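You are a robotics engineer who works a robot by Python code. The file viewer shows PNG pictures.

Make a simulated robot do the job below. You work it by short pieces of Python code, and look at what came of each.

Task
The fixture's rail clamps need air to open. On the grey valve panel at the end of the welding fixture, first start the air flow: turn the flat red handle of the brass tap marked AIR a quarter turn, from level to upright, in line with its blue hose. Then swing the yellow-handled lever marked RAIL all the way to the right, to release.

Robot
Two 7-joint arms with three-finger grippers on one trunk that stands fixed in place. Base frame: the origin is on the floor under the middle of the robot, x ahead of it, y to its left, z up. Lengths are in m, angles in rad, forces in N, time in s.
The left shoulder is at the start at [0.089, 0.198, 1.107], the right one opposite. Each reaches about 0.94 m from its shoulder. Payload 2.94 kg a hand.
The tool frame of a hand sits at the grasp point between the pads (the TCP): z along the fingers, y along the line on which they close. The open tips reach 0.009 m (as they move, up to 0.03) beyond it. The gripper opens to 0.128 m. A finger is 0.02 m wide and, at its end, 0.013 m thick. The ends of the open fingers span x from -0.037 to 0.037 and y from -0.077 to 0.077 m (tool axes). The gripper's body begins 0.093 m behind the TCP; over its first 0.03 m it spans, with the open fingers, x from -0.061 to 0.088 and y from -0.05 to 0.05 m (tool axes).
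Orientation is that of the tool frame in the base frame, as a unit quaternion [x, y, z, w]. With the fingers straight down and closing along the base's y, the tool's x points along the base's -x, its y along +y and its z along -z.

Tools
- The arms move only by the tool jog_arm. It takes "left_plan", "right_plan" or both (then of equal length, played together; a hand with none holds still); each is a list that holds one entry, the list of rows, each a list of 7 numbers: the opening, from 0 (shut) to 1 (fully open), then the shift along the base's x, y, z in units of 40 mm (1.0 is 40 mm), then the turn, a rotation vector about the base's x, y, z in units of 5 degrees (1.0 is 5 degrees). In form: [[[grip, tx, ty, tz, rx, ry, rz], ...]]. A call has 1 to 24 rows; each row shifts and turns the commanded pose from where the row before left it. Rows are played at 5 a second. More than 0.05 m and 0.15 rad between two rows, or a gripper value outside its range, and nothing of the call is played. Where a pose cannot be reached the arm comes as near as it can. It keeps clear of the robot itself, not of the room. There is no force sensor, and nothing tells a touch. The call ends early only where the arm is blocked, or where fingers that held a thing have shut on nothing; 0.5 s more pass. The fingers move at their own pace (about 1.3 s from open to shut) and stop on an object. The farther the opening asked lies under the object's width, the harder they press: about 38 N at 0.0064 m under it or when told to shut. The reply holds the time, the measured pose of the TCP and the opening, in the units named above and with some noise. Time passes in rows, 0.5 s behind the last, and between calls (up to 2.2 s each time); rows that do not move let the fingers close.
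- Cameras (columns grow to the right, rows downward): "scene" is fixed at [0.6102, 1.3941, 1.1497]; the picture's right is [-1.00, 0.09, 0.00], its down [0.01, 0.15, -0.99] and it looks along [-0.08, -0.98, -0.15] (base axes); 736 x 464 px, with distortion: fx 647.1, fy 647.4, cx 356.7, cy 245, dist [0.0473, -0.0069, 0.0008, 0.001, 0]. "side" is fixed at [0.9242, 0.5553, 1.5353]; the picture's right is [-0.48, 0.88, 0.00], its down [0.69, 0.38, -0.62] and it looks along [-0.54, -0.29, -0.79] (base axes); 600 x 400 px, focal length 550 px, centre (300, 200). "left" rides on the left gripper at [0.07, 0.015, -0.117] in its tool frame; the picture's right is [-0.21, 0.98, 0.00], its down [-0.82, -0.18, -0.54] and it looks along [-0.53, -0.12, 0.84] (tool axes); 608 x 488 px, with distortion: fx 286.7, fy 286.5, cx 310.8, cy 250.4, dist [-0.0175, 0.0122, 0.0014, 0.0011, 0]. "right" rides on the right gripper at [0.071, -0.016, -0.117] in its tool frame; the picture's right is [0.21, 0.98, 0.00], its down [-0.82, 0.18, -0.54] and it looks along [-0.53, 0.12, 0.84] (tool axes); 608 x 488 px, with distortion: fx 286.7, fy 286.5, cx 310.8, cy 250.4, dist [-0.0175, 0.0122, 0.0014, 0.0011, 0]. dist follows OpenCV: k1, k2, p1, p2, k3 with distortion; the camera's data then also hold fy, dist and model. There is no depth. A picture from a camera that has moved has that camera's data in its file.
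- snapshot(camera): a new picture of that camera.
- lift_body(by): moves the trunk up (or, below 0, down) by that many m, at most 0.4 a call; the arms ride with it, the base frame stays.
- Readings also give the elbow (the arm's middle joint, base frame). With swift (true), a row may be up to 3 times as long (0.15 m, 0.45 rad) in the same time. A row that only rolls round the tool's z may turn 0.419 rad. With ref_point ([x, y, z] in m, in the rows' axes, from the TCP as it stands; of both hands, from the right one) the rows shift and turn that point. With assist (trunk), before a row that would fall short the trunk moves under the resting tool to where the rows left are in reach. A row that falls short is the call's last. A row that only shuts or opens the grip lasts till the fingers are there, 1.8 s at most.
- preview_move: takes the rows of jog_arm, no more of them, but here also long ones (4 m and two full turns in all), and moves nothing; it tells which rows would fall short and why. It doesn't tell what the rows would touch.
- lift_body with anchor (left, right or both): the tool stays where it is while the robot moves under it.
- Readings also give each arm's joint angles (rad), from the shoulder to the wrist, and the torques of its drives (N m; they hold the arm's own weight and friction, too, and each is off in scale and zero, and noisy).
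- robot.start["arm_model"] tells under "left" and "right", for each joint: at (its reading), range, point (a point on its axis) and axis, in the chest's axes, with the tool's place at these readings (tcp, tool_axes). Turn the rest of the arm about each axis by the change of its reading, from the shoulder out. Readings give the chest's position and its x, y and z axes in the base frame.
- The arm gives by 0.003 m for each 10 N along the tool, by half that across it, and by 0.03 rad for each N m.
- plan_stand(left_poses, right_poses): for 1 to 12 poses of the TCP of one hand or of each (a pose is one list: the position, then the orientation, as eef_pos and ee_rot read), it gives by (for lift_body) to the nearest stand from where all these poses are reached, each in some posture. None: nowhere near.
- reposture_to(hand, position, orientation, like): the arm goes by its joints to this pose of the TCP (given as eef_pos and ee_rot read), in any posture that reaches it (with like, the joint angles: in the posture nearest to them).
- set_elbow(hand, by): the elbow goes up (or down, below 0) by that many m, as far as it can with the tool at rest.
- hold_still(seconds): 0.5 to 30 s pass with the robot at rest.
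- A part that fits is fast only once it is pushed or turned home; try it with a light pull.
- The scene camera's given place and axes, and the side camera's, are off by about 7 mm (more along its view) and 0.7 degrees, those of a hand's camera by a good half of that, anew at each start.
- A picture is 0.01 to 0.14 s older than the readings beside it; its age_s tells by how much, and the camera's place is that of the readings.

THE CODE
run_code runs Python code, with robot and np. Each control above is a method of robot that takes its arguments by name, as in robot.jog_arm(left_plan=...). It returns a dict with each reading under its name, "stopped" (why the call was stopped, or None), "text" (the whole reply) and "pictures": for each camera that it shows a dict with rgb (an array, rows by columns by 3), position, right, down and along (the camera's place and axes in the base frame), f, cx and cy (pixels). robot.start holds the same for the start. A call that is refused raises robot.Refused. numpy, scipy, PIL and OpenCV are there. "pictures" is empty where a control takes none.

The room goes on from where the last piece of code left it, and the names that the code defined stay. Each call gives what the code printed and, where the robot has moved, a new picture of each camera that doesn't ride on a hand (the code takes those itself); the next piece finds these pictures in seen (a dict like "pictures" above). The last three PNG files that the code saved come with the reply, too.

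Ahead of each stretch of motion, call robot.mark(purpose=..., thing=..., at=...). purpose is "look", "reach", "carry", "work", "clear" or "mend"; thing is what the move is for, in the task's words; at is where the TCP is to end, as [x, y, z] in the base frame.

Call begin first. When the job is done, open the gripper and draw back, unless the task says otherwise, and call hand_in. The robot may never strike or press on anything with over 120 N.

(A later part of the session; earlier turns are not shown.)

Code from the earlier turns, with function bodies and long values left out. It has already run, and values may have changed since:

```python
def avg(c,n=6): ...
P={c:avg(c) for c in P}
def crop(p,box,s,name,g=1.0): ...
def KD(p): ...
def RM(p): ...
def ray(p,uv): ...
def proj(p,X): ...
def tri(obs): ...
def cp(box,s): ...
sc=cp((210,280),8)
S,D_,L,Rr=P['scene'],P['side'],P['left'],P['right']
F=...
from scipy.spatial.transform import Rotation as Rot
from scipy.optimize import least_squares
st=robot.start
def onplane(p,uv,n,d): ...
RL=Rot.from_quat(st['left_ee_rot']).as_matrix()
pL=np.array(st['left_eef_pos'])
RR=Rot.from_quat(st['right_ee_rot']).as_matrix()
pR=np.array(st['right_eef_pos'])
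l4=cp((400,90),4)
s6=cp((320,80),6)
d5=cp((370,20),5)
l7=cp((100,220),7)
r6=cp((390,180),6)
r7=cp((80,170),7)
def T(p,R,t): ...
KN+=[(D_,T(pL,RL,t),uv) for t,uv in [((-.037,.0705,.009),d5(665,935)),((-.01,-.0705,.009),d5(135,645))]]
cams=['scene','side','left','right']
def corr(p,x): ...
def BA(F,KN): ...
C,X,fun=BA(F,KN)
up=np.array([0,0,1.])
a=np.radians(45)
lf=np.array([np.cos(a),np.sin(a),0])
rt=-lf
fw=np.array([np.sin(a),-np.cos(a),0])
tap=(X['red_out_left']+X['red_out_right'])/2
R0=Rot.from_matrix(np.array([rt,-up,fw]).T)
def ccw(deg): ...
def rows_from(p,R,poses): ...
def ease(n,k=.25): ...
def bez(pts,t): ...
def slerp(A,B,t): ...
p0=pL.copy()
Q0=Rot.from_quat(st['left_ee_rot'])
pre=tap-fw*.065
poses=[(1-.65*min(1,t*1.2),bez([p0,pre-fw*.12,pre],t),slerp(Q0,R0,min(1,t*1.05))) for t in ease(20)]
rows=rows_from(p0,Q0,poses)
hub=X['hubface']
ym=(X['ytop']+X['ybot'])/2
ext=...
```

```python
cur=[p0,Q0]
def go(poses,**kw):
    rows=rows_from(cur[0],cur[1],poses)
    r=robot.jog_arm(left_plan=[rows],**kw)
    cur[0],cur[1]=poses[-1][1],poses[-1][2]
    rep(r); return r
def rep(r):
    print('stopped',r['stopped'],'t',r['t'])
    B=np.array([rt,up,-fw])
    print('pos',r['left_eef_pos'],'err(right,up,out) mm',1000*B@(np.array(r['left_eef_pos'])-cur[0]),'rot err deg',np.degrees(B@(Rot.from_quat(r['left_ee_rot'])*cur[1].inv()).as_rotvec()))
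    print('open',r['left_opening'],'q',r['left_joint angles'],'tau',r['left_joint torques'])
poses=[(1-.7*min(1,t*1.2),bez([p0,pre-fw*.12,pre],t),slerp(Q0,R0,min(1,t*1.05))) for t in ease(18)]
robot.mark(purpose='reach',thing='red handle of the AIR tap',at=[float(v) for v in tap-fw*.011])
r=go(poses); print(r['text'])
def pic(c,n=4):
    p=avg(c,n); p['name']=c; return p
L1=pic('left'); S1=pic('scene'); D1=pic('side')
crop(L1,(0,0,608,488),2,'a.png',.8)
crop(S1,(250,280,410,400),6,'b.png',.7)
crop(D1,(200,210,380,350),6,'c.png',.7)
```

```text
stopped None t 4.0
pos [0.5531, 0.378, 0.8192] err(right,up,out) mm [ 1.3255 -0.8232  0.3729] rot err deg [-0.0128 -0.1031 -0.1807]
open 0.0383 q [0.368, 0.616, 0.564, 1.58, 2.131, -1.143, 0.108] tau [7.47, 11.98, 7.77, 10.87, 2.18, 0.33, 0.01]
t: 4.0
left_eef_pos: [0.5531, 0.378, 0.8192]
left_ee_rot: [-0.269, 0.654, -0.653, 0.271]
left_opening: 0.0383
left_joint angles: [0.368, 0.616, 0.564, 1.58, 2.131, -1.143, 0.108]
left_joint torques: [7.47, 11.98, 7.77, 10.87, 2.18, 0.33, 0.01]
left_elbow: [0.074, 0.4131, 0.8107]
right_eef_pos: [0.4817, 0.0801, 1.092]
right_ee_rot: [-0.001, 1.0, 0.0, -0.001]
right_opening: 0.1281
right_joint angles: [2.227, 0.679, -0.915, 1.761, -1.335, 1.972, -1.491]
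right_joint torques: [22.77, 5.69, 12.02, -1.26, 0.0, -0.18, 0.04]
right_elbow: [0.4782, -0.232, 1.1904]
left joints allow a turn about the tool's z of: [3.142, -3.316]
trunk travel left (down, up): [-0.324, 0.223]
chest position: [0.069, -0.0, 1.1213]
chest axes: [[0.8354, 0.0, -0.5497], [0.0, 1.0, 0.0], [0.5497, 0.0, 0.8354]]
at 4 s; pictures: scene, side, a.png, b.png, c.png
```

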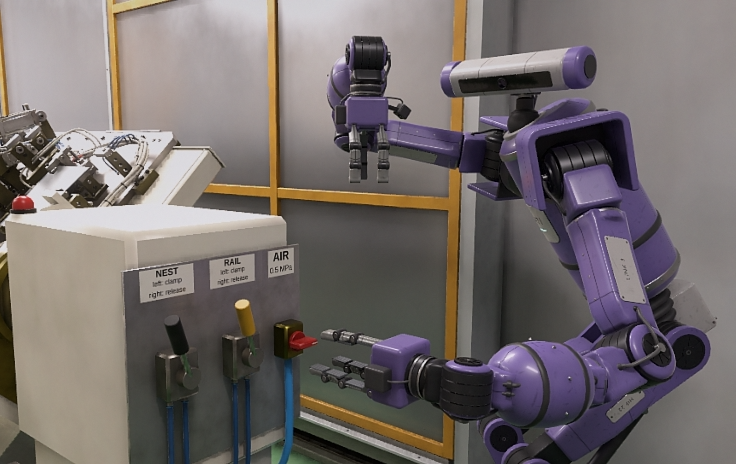

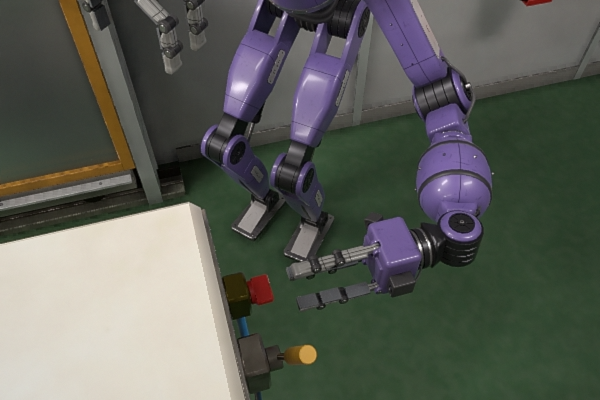

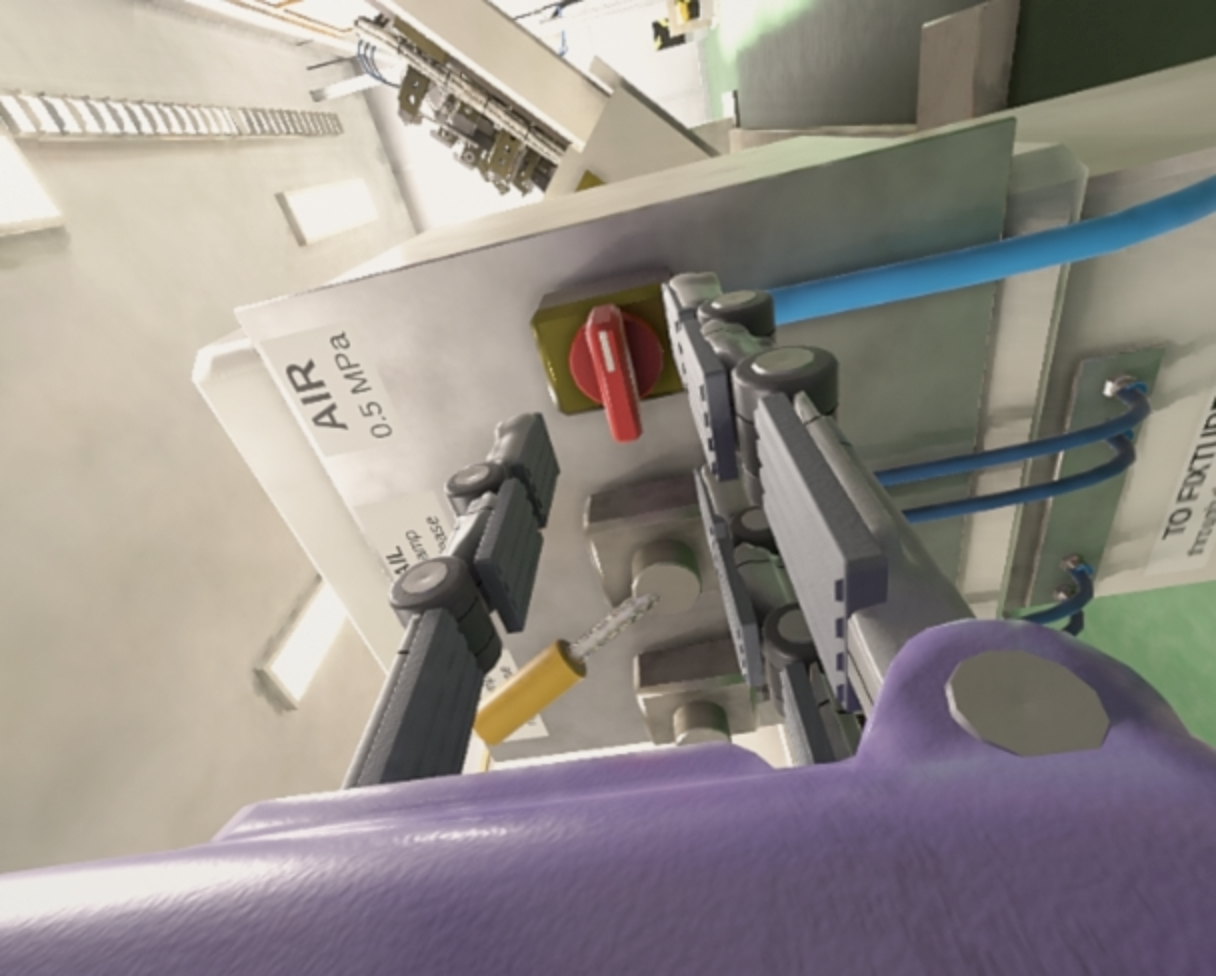

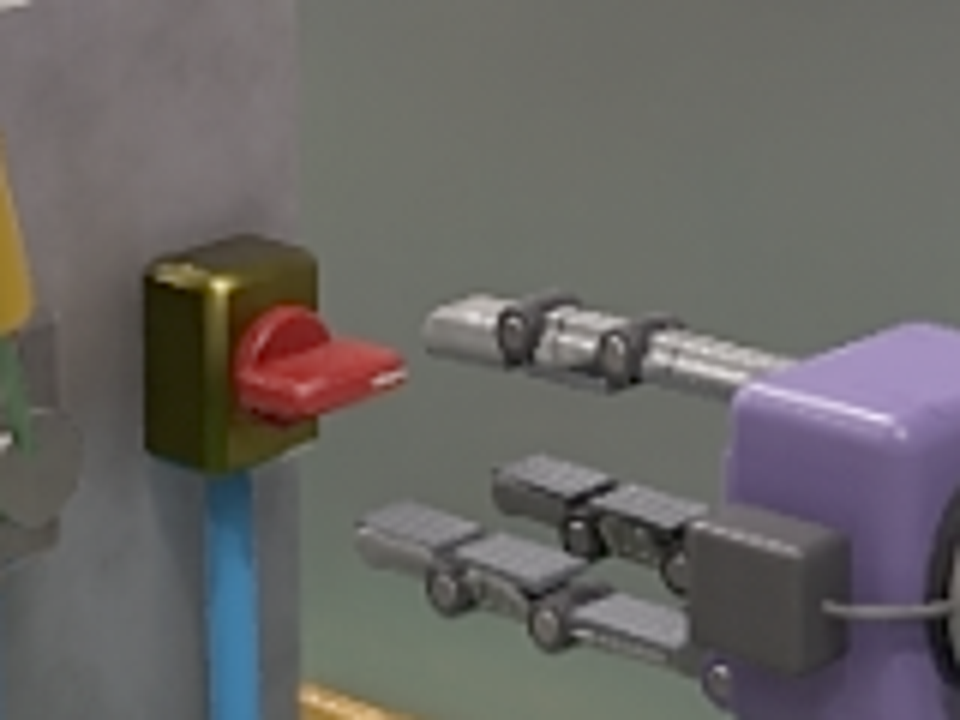

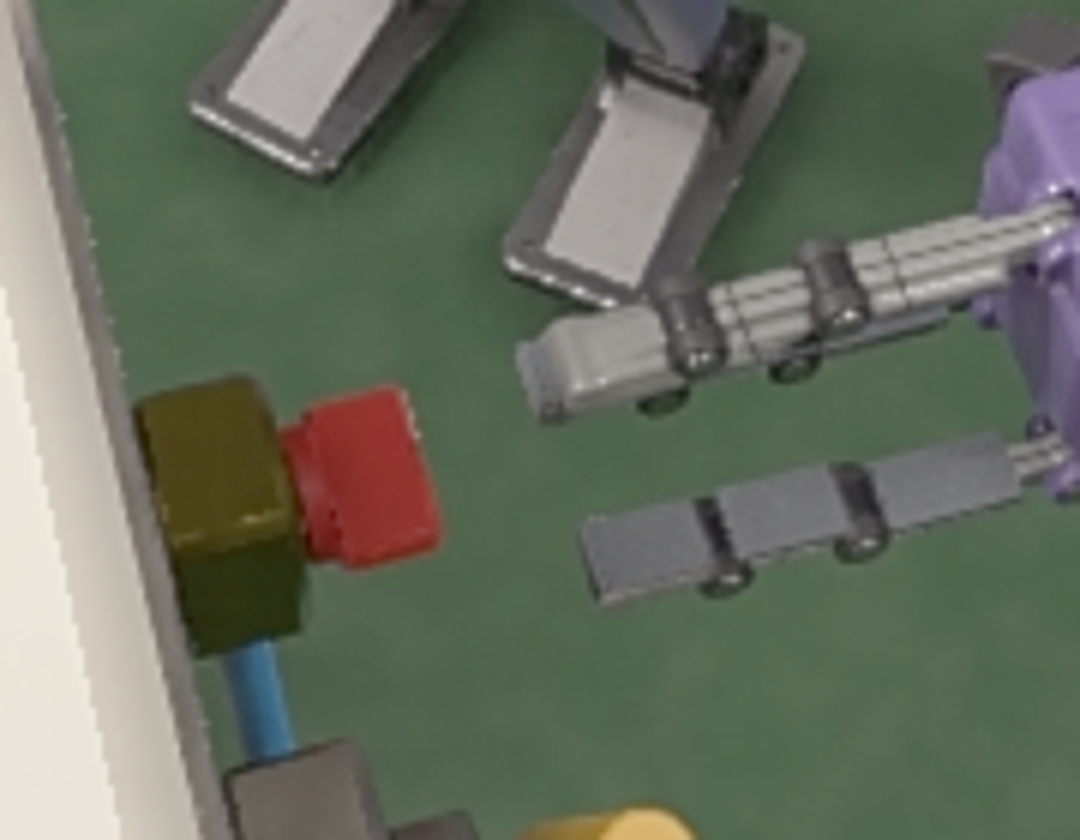

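```python
crop(L1,(240,120,380,260),7,'a.png',.8)
crop(L1,(220,230,400,390),6,'b.png',.8)
crop(D1,(215,262,285,322),14,'c.png',.6)
```

```text
at 4 s; pictures: a.png, b.png, c.png
```

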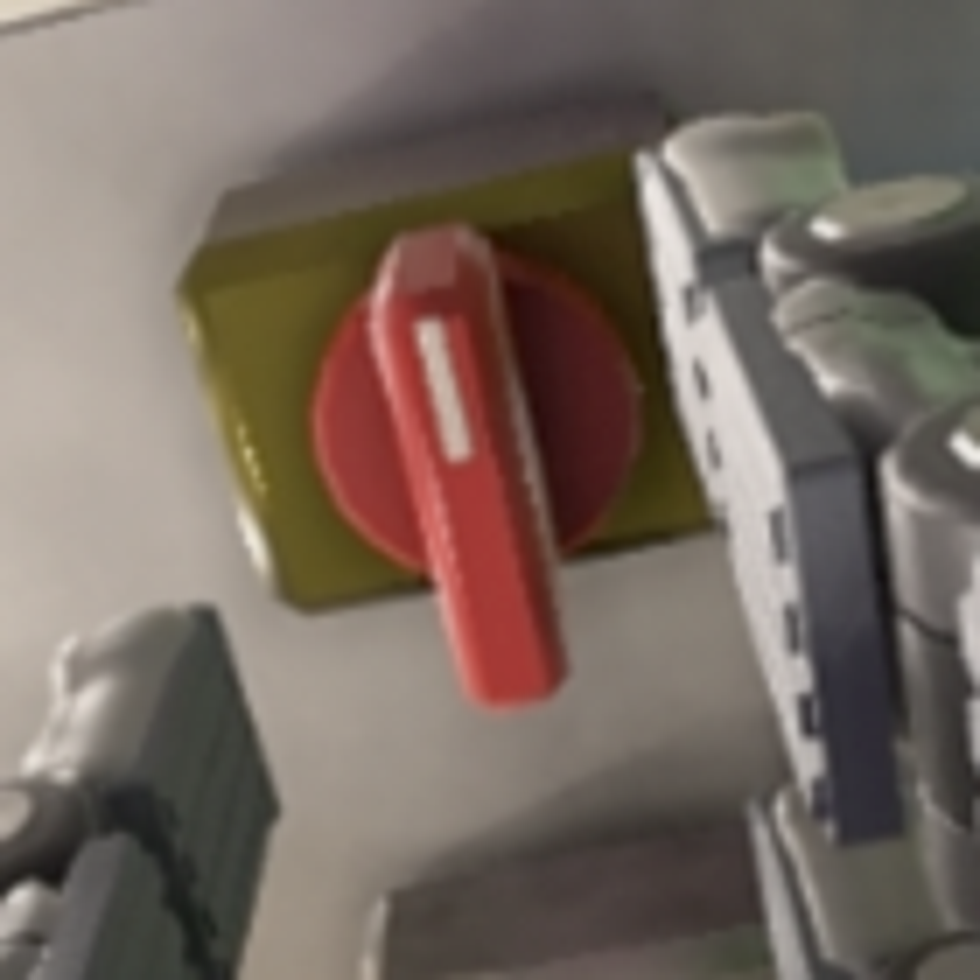

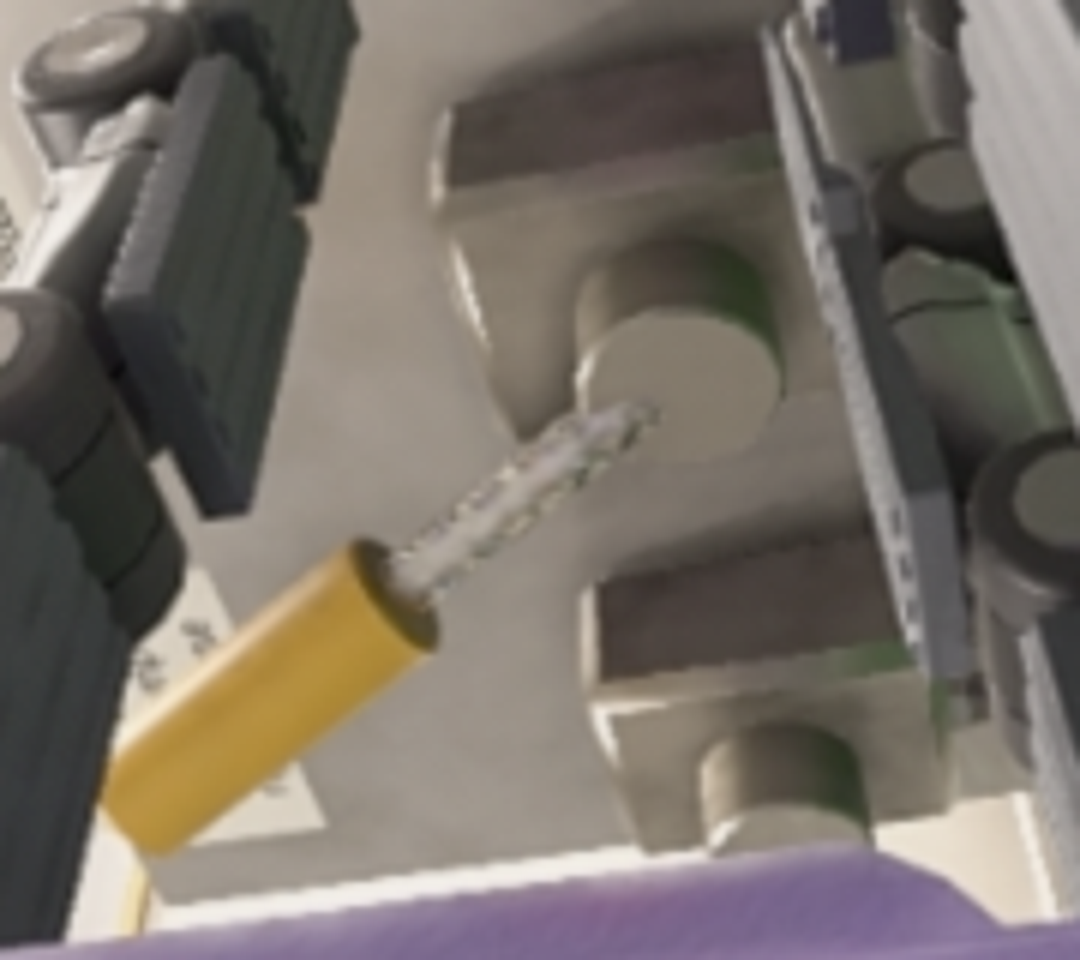

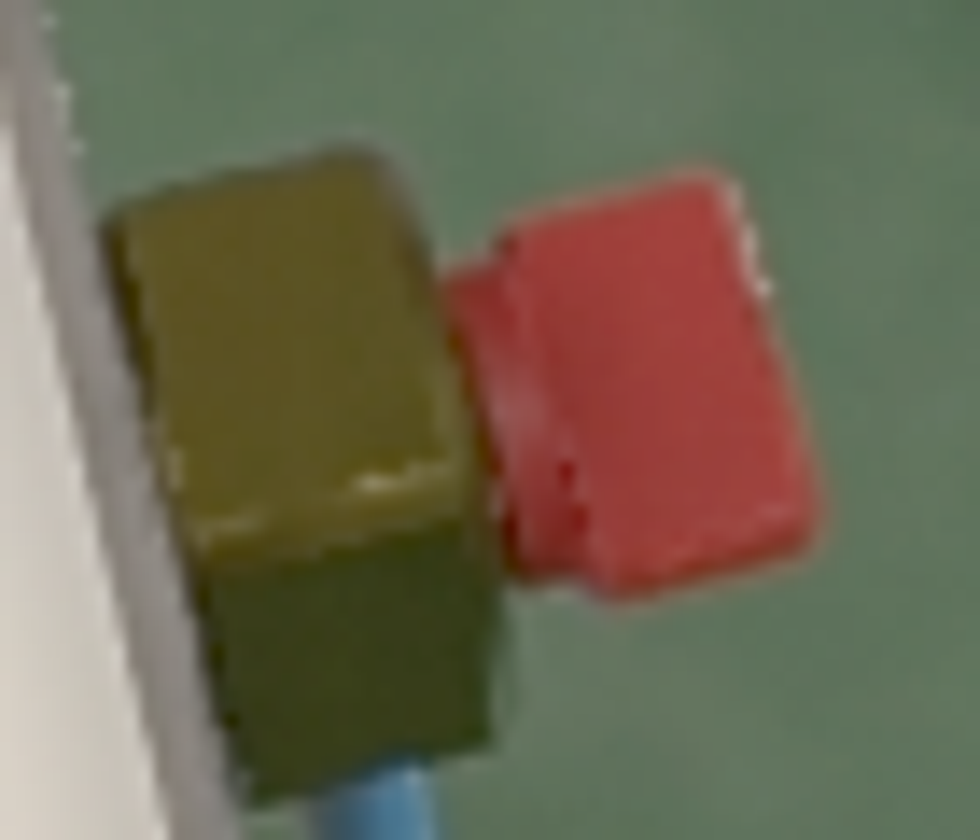

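```python
a7=cp((240,120),7); b6=cp((220,230),6); a2=cp((0,0),2); d14=cp((215,262),14); sb=cp((250,280),6); db=cp((200,210),6)
F2={k:list(v) for k,v in F.items() if k not in('red_out_left','red_out_right','btop')}
F2['hubface'].append((L1,b6(681,384)))
F2['ybot'].append((L1,b6(394,595)))
F2['air_bl'].append((L1,a2(398,440)))
F2['mark']=[(L1,a7(446,390)),(S,sc(839,502)),(D_,d14(749,240)),(L,l7(760,340))]
F2['red_out_left']=F['red_out_left'];F2['red_out_right']=F['red_out_right']
C,X2,fun=BA(F2,KN); print(C)
B=np.array([rt,up,-fw])
for k in X2: print(k,B@(X2[k]-tap))
print(fun[60:].round(1))
cc=lambda p: corr(p,C[p['name']])
dm=X2['mark']@-fw
for uv in [(425,288),(512,708),(380,325),(500,310),(470,690),(565,670)]: print(uv,B@(onplane(cc(L1),a7(*uv),-fw,dm-.0005)-tap))
print('side')
for uv in [(500,230),(718,170),(822,510),(612,570),(560,400)]: print(uv,B@(onplane(cc(D1),d14(*uv),up,tap[2]+.004)-tap))
print('pads')
pm=np.array(r['left_eef_pos'])
for o in [[(L1,a7(755,803)),(S1,sb(402,502)),(D1,db(581,519))],[(S1,sb(356,525)),(D1,db(603,600))],[(L1,a7(281,810)),(S1,sb(424,345))],[(L1,a7(640,152)),(S1,sb(541,453))]]:
    Y,e=tri([(cc(p),uv) for p,uv in o]); print(B@(Y-pm),B@(Y-tap),e)
```

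```text
{'scene': array([-0.0009, -0.0001, -0.0012, -0.0037, -0.0006,  0.002 ]), 'side': array([ 0.0015,  0.0006,  0.0007,  0.007 , -0.0005,  0.0007]), 'left': array([ 0.0027, -0.0011,  0.0003,  0.0144, -0.0001, -0.0015]), 'right': array([ 0.0004,  0.0015, -0.0007, -0.004 ,  0.0071,  0.002 ])}
ytop [-0.1515  0.0988  0.0098]
ybot [-0.128   0.0487 -0.0036]
hubface [-0.1049 -0.0015 -0.0147]
nesthub [-0.2257 -0.0008 -0.0157]
air_bl [-0.0292  0.1113 -0.0649]
rail_br [-0.0602  0.11   -0.0667]
mark [ 0.0131 -0.002  -0.0003]
red_out_left [-0.0208 -0.     -0.0008]
red_out_right [ 0.0203 -0.0003 -0.0008]
[-0.   0.2  0.5 -0.4  0.2  0.5 -0.7 -0.   0.3 -0.7  1.2  0.5 -0.3 -1.1
  0.2 -0.1  0.6  0.6 -0.3 -0.6 -0.7  0.1 -0.2  0.8 -0.3  0.5 -0.  -0.
  0.  -0.   1.5 -1.3 -0.8  0.2  1.8  0.6 -0.2 -0.4  0.  -0.4 -0.6 -0.2
 -0.1  0.5 -0.1  0.9  0.2 -0.5 -0.7  0.8  1.2 -0.6 -0.3  1.  -0.2 -0.3
 -0.   0.4 -0.7  0.3 -0.5 -0.   1.3  0. ]
(425, 288) [ 0.0223 -0.0025 -0.0008]
(512, 708) [-0.0209 -0.0011 -0.0008]
(380, 325) [ 0.02    0.0023 -0.0008]
(500, 310) [ 0.0189 -0.0087 -0.0008]
(470, 690) [-0.018   0.0026 -0.0008]
(565, 670) [-0.0179 -0.0072 -0.0008]
side
(500, 230) [ 0.0194  0.004  -0.0253]
(718, 170) [ 0.0199  0.004  -0.0016]
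(822, 510) [-0.0217  0.004  -0.0012]
(612, 570) [-0.0222  0.004  -0.0235]
(560, 400) [-0.0018  0.004  -0.024 ]
pads
[-0.0175 -0.0217 -0.031 ] [-0.0161 -0.0225  0.0343] [np.float64(0.0003), np.float64(0.0013), np.float64(0.0014)]
[-0.0379 -0.0232 -0.0308] [-0.0365 -0.024   0.0346] [np.float64(0.0003), np.float64(0.0003)]
[-0.0095  0.0188 -0.0322] [-0.0082  0.018   0.0332] [np.float64(0.0015), np.float64(0.0015)]
[ 0.0368 -0.0218 -0.03  ] [ 0.0382 -0.0226  0.0354] [np.float64(0.0002), np.float64(0.0002)]
at 4 s; pictures: none, as the robot has not moved
```

```python
gp=tap-fw*.0095-rt*.0008-up*.0005
pa=cur[0].copy()
r=go([(.3-.1*t,pa+(gp-pa)*t,R0) for t in ease(6,.4)])
L2=pic('left'); S2=pic('scene'); D2=pic('side')
crop(L2,(240,120,400,320),5,'a.png',.8)
crop(S2,(265,305,365,385),10,'b.png',.7)
crop(D2,(215,252,315,332),10,'c.png',.7)
```

```text
stopped None t 5.7
pos [0.5935, 0.3388, 0.8207] err(right,up,out) mm [ 1.277   1.1768 -0.4128] rot err deg [-0.0128  0.2584 -0.1808]
open 0.0266 q [0.45, 0.599, 0.482, 1.593, 2.058, -1.051, 0.147] tau [9.21, 12.02, 8.33, 11.66, 2.12, 0.32, -0.11]
at 6 s; pictures: scene, side, a.png, b.png, c.png
```

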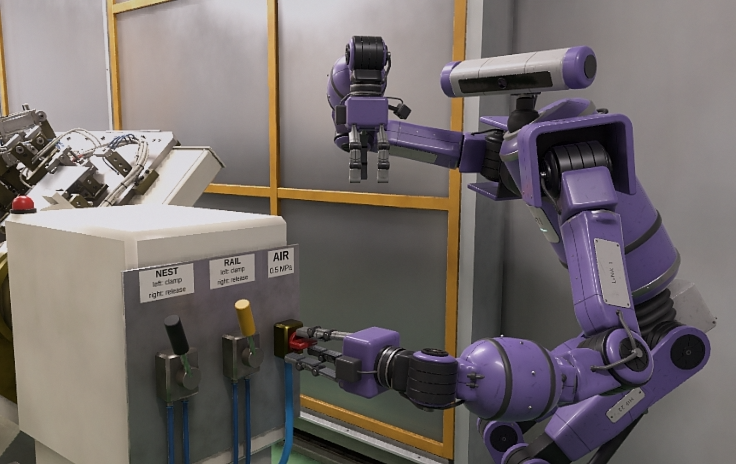

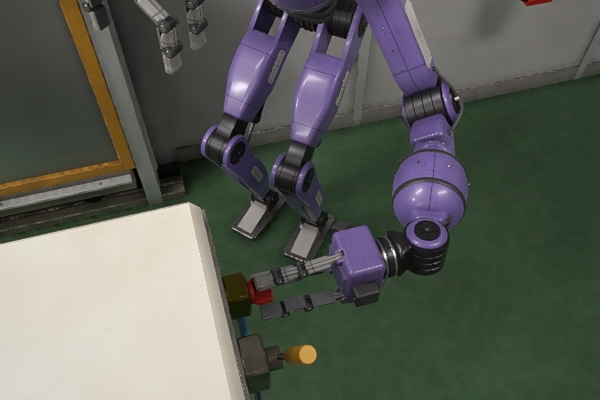

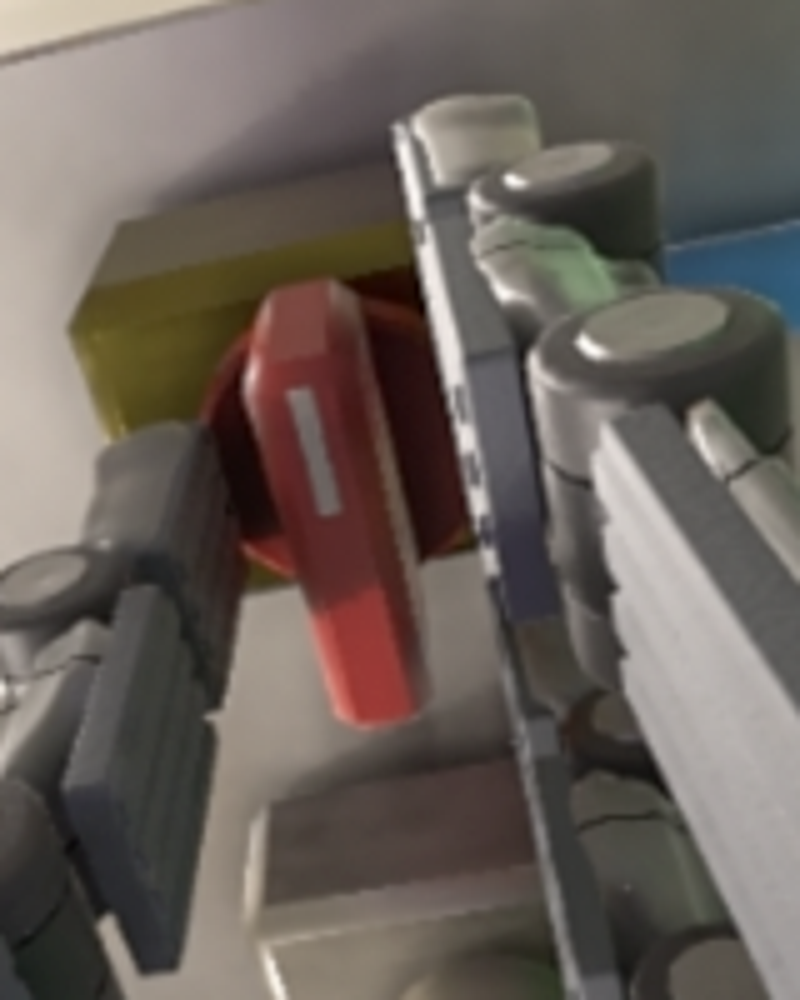

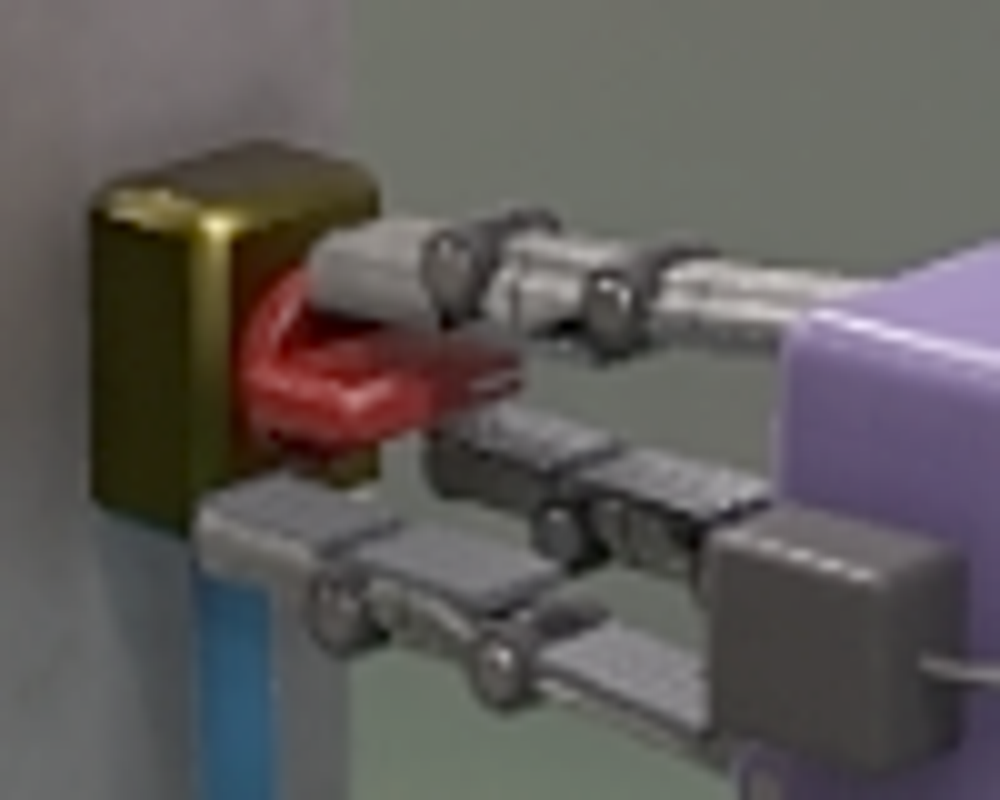

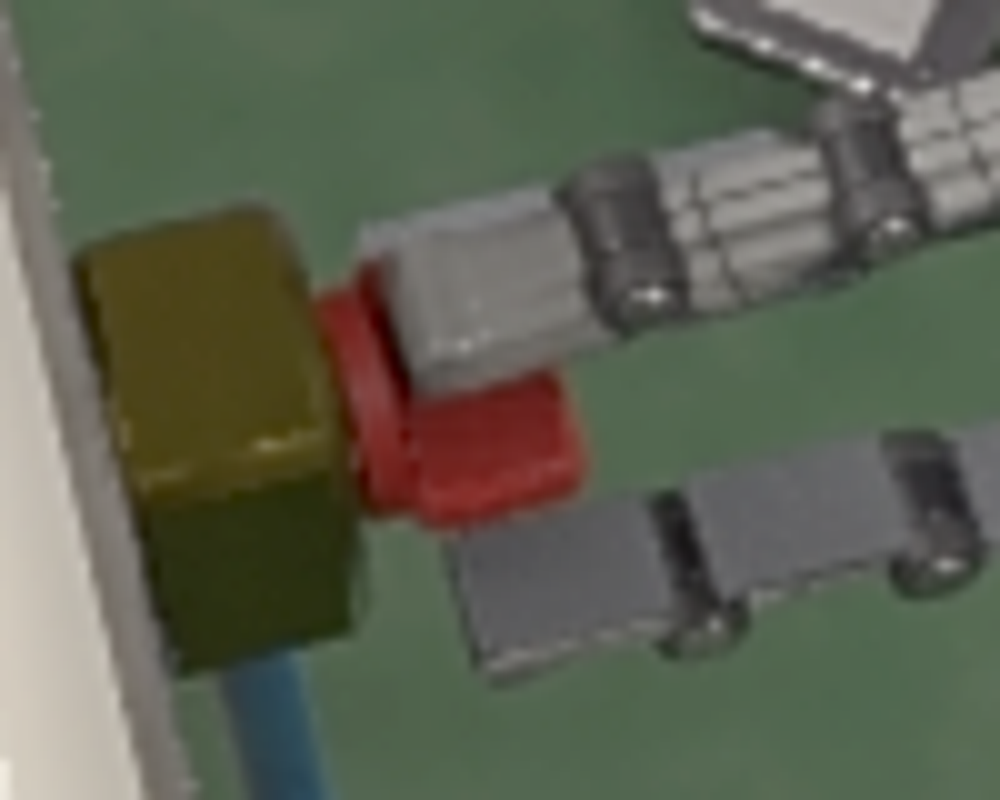

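```python
r=go([(0,gp,R0)])
L3=pic('left'); S3=pic('scene'); D3=pic('side')
crop(L3,(240,120,400,320),5,'a.png',.8)
crop(S3,(265,305,365,385),10,'b.png',.7)
crop(D3,(215,252,315,332),10,'c.png',.7)
```

```text
stopped None t 6.4
pos [0.5937, 0.3388, 0.8207] err(right,up,out) mm [ 1.1355  1.1768 -0.5542] rot err deg [-0.3176  0.3332  0.1316]
open 0.0114 q [0.449, 0.604, 0.48, 1.597, 2.053, -1.047, 0.157] tau [8.69, 11.47, 8.19, 10.85, 2.08, 0.26, -0.03]
at 6 s; pictures: scene, side, a.png, b.png, c.png
```

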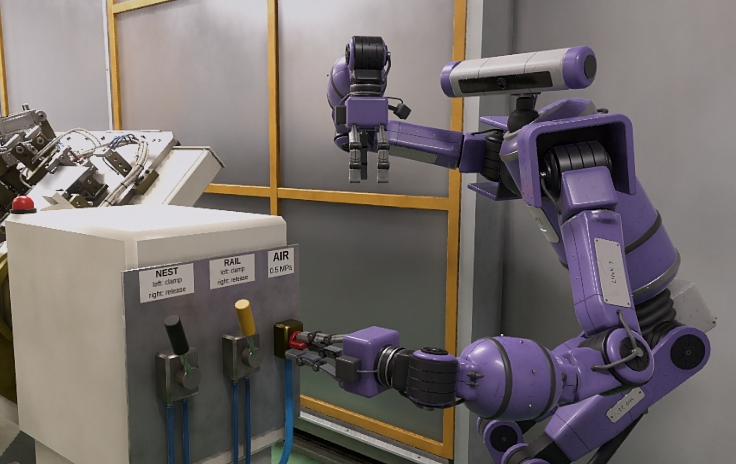

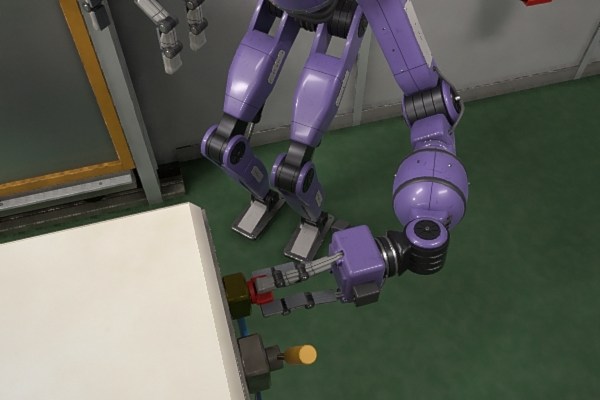

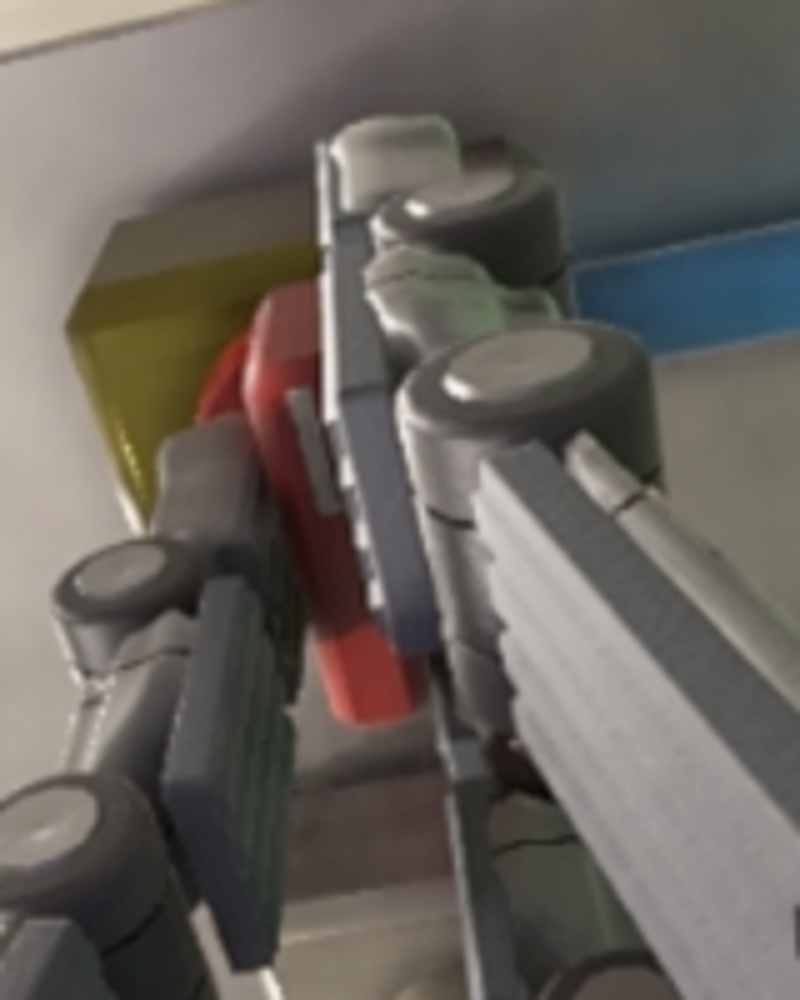

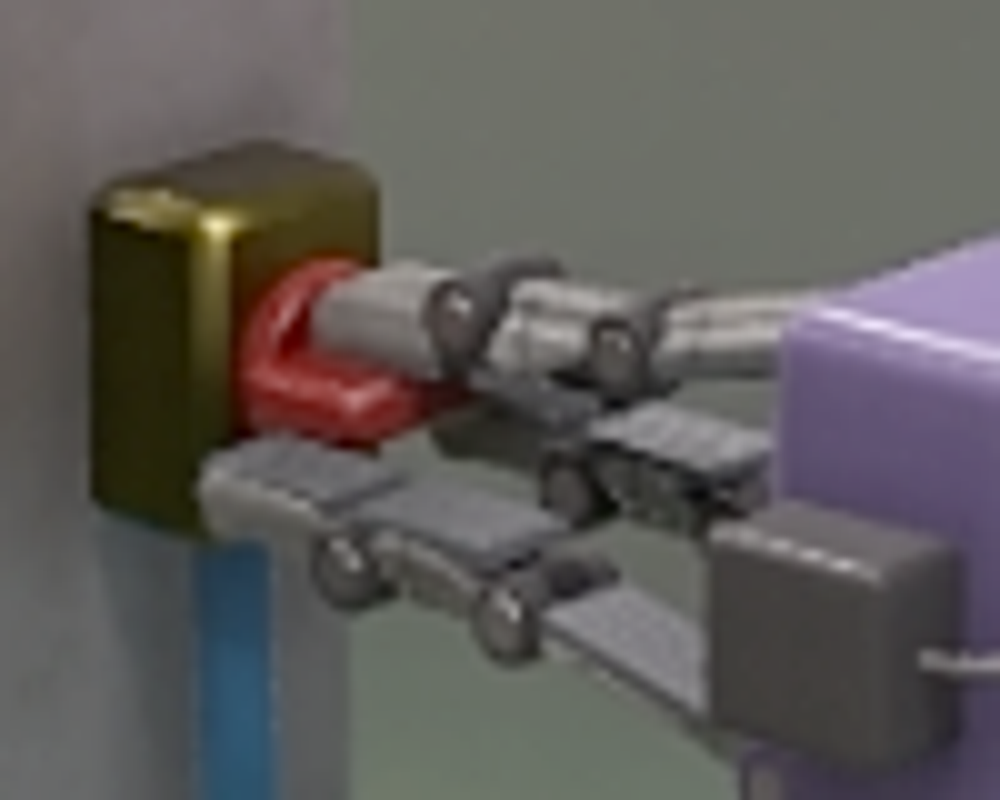

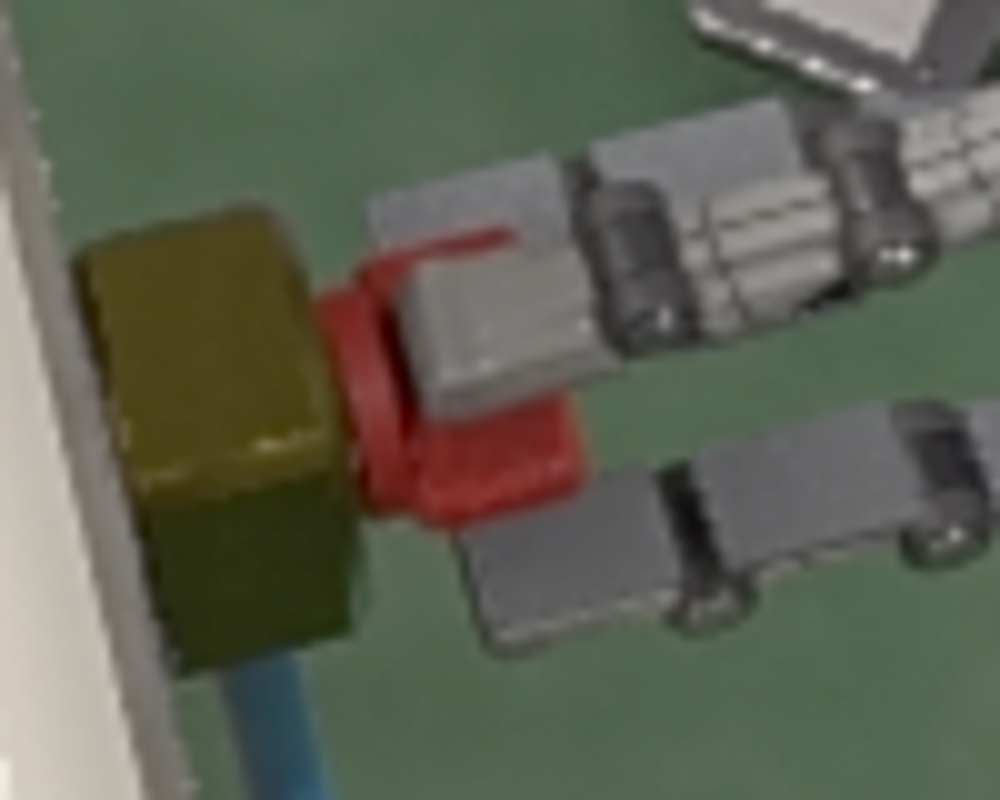

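```python
robot.mark(purpose='work',thing='red handle of the AIR tap',at=[float(v) for v in gp])
r=go([(0,gp,ccw(d)*R0) for d in (3,6.5,10)])
L4=pic('left'); S4=pic('scene'); D4=pic('side')
crop(L4,(240,120,400,320),5,'a.png',.8)
crop(S4,(265,305,365,385),10,'b.png',.7)
crop(D4,(215,252,315,332),10,'c.png',.7)
```

```text
stopped None t 7.4
pos [0.5937, 0.3388, 0.8206] err(right,up,out) mm [ 1.1355  1.0768 -0.5542] rot err deg [-0.0278  0.3375 -0.2506]
open 0.0114 q [0.442, 0.62, 0.463, 1.592, 2.082, -1.031, 0.311] tau [9.24, 12.49, 8.39, 10.72, 2.05, 0.76, 0.2]
at 7 s; pictures: scene, side, a.png, b.png, c.png
```

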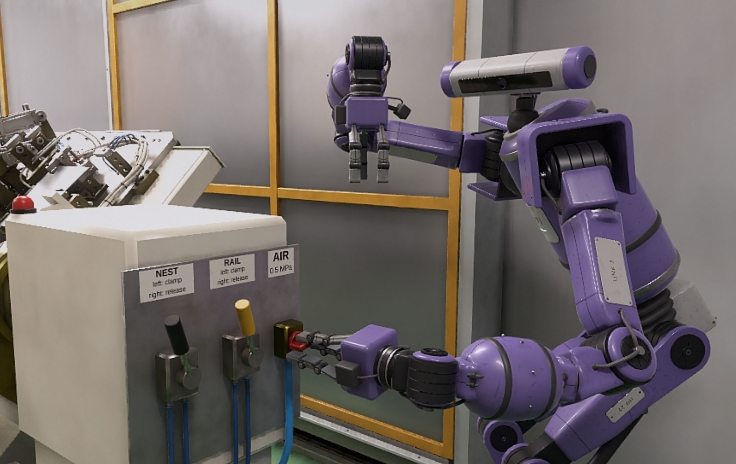

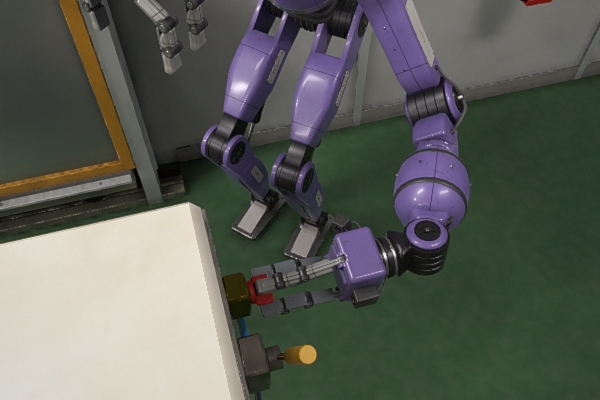

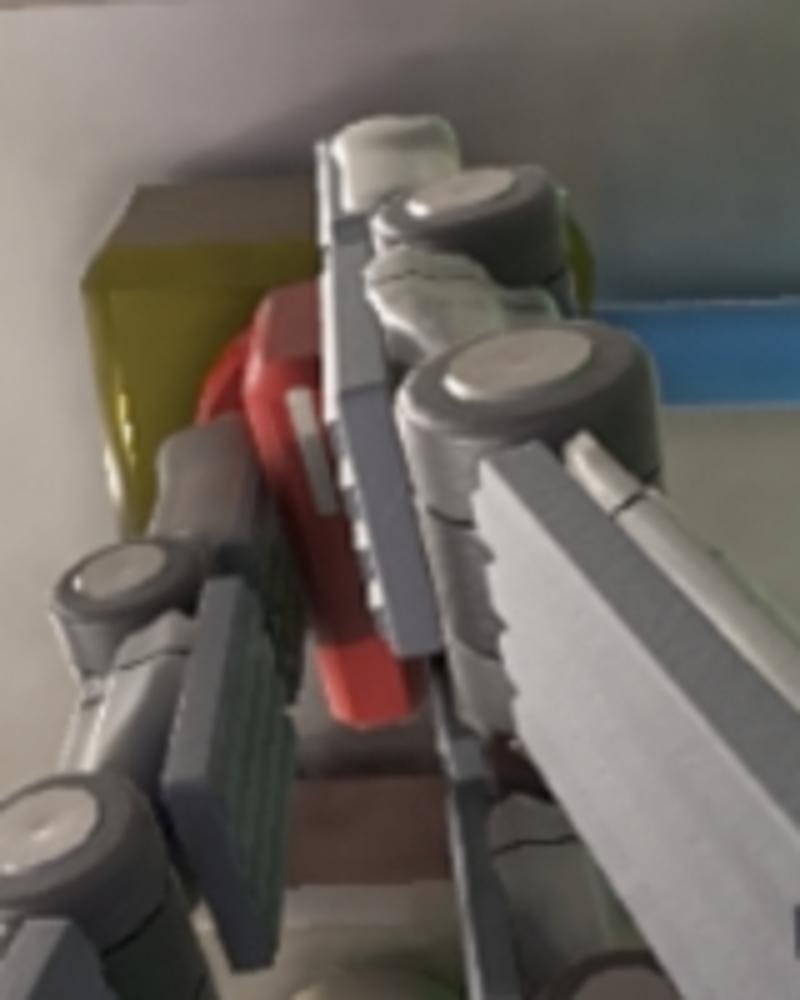

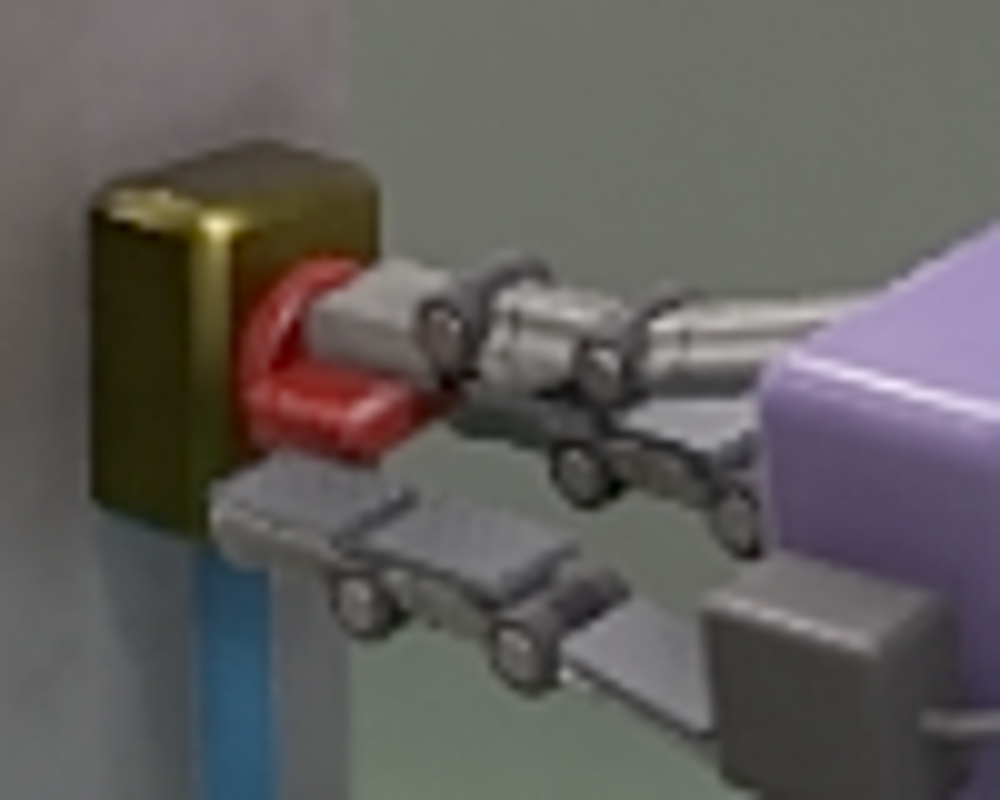

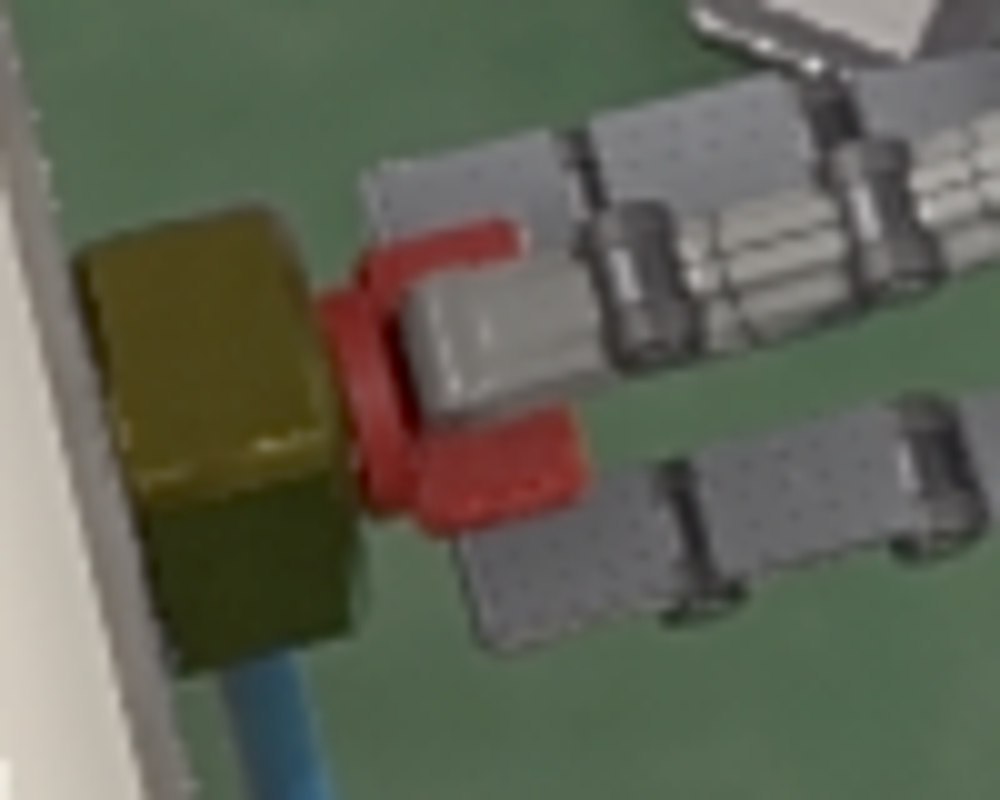

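```python
r=go([(0,gp,ccw(10+80.3*t)*R0) for t in ease(13,.2)])
L5=pic('left'); S5=pic('scene'); D5=pic('side')
crop(L5,(0,0,608,488),2,'a.png',.8)
crop(S5,(265,305,365,385),10,'b.png',.7)
crop(D5,(215,252,315,332),10,'c.png',.7)
```

```text
stopped None t 10.2
pos [0.5937, 0.3389, 0.8206] err(right,up,out) mm [ 1.0648  1.0768 -0.4835] rot err deg [ 0.031  -0.0027 -0.2251]
open 0.0114 q [0.365, 0.826, 0.26, 1.583, 2.41, -0.85, 1.525] tau [5.71, 12.83, 10.01, 7.27, 1.17, 0.45, 0.38]
at 10 s; pictures: scene, side, a.png, b.png, c.png
```

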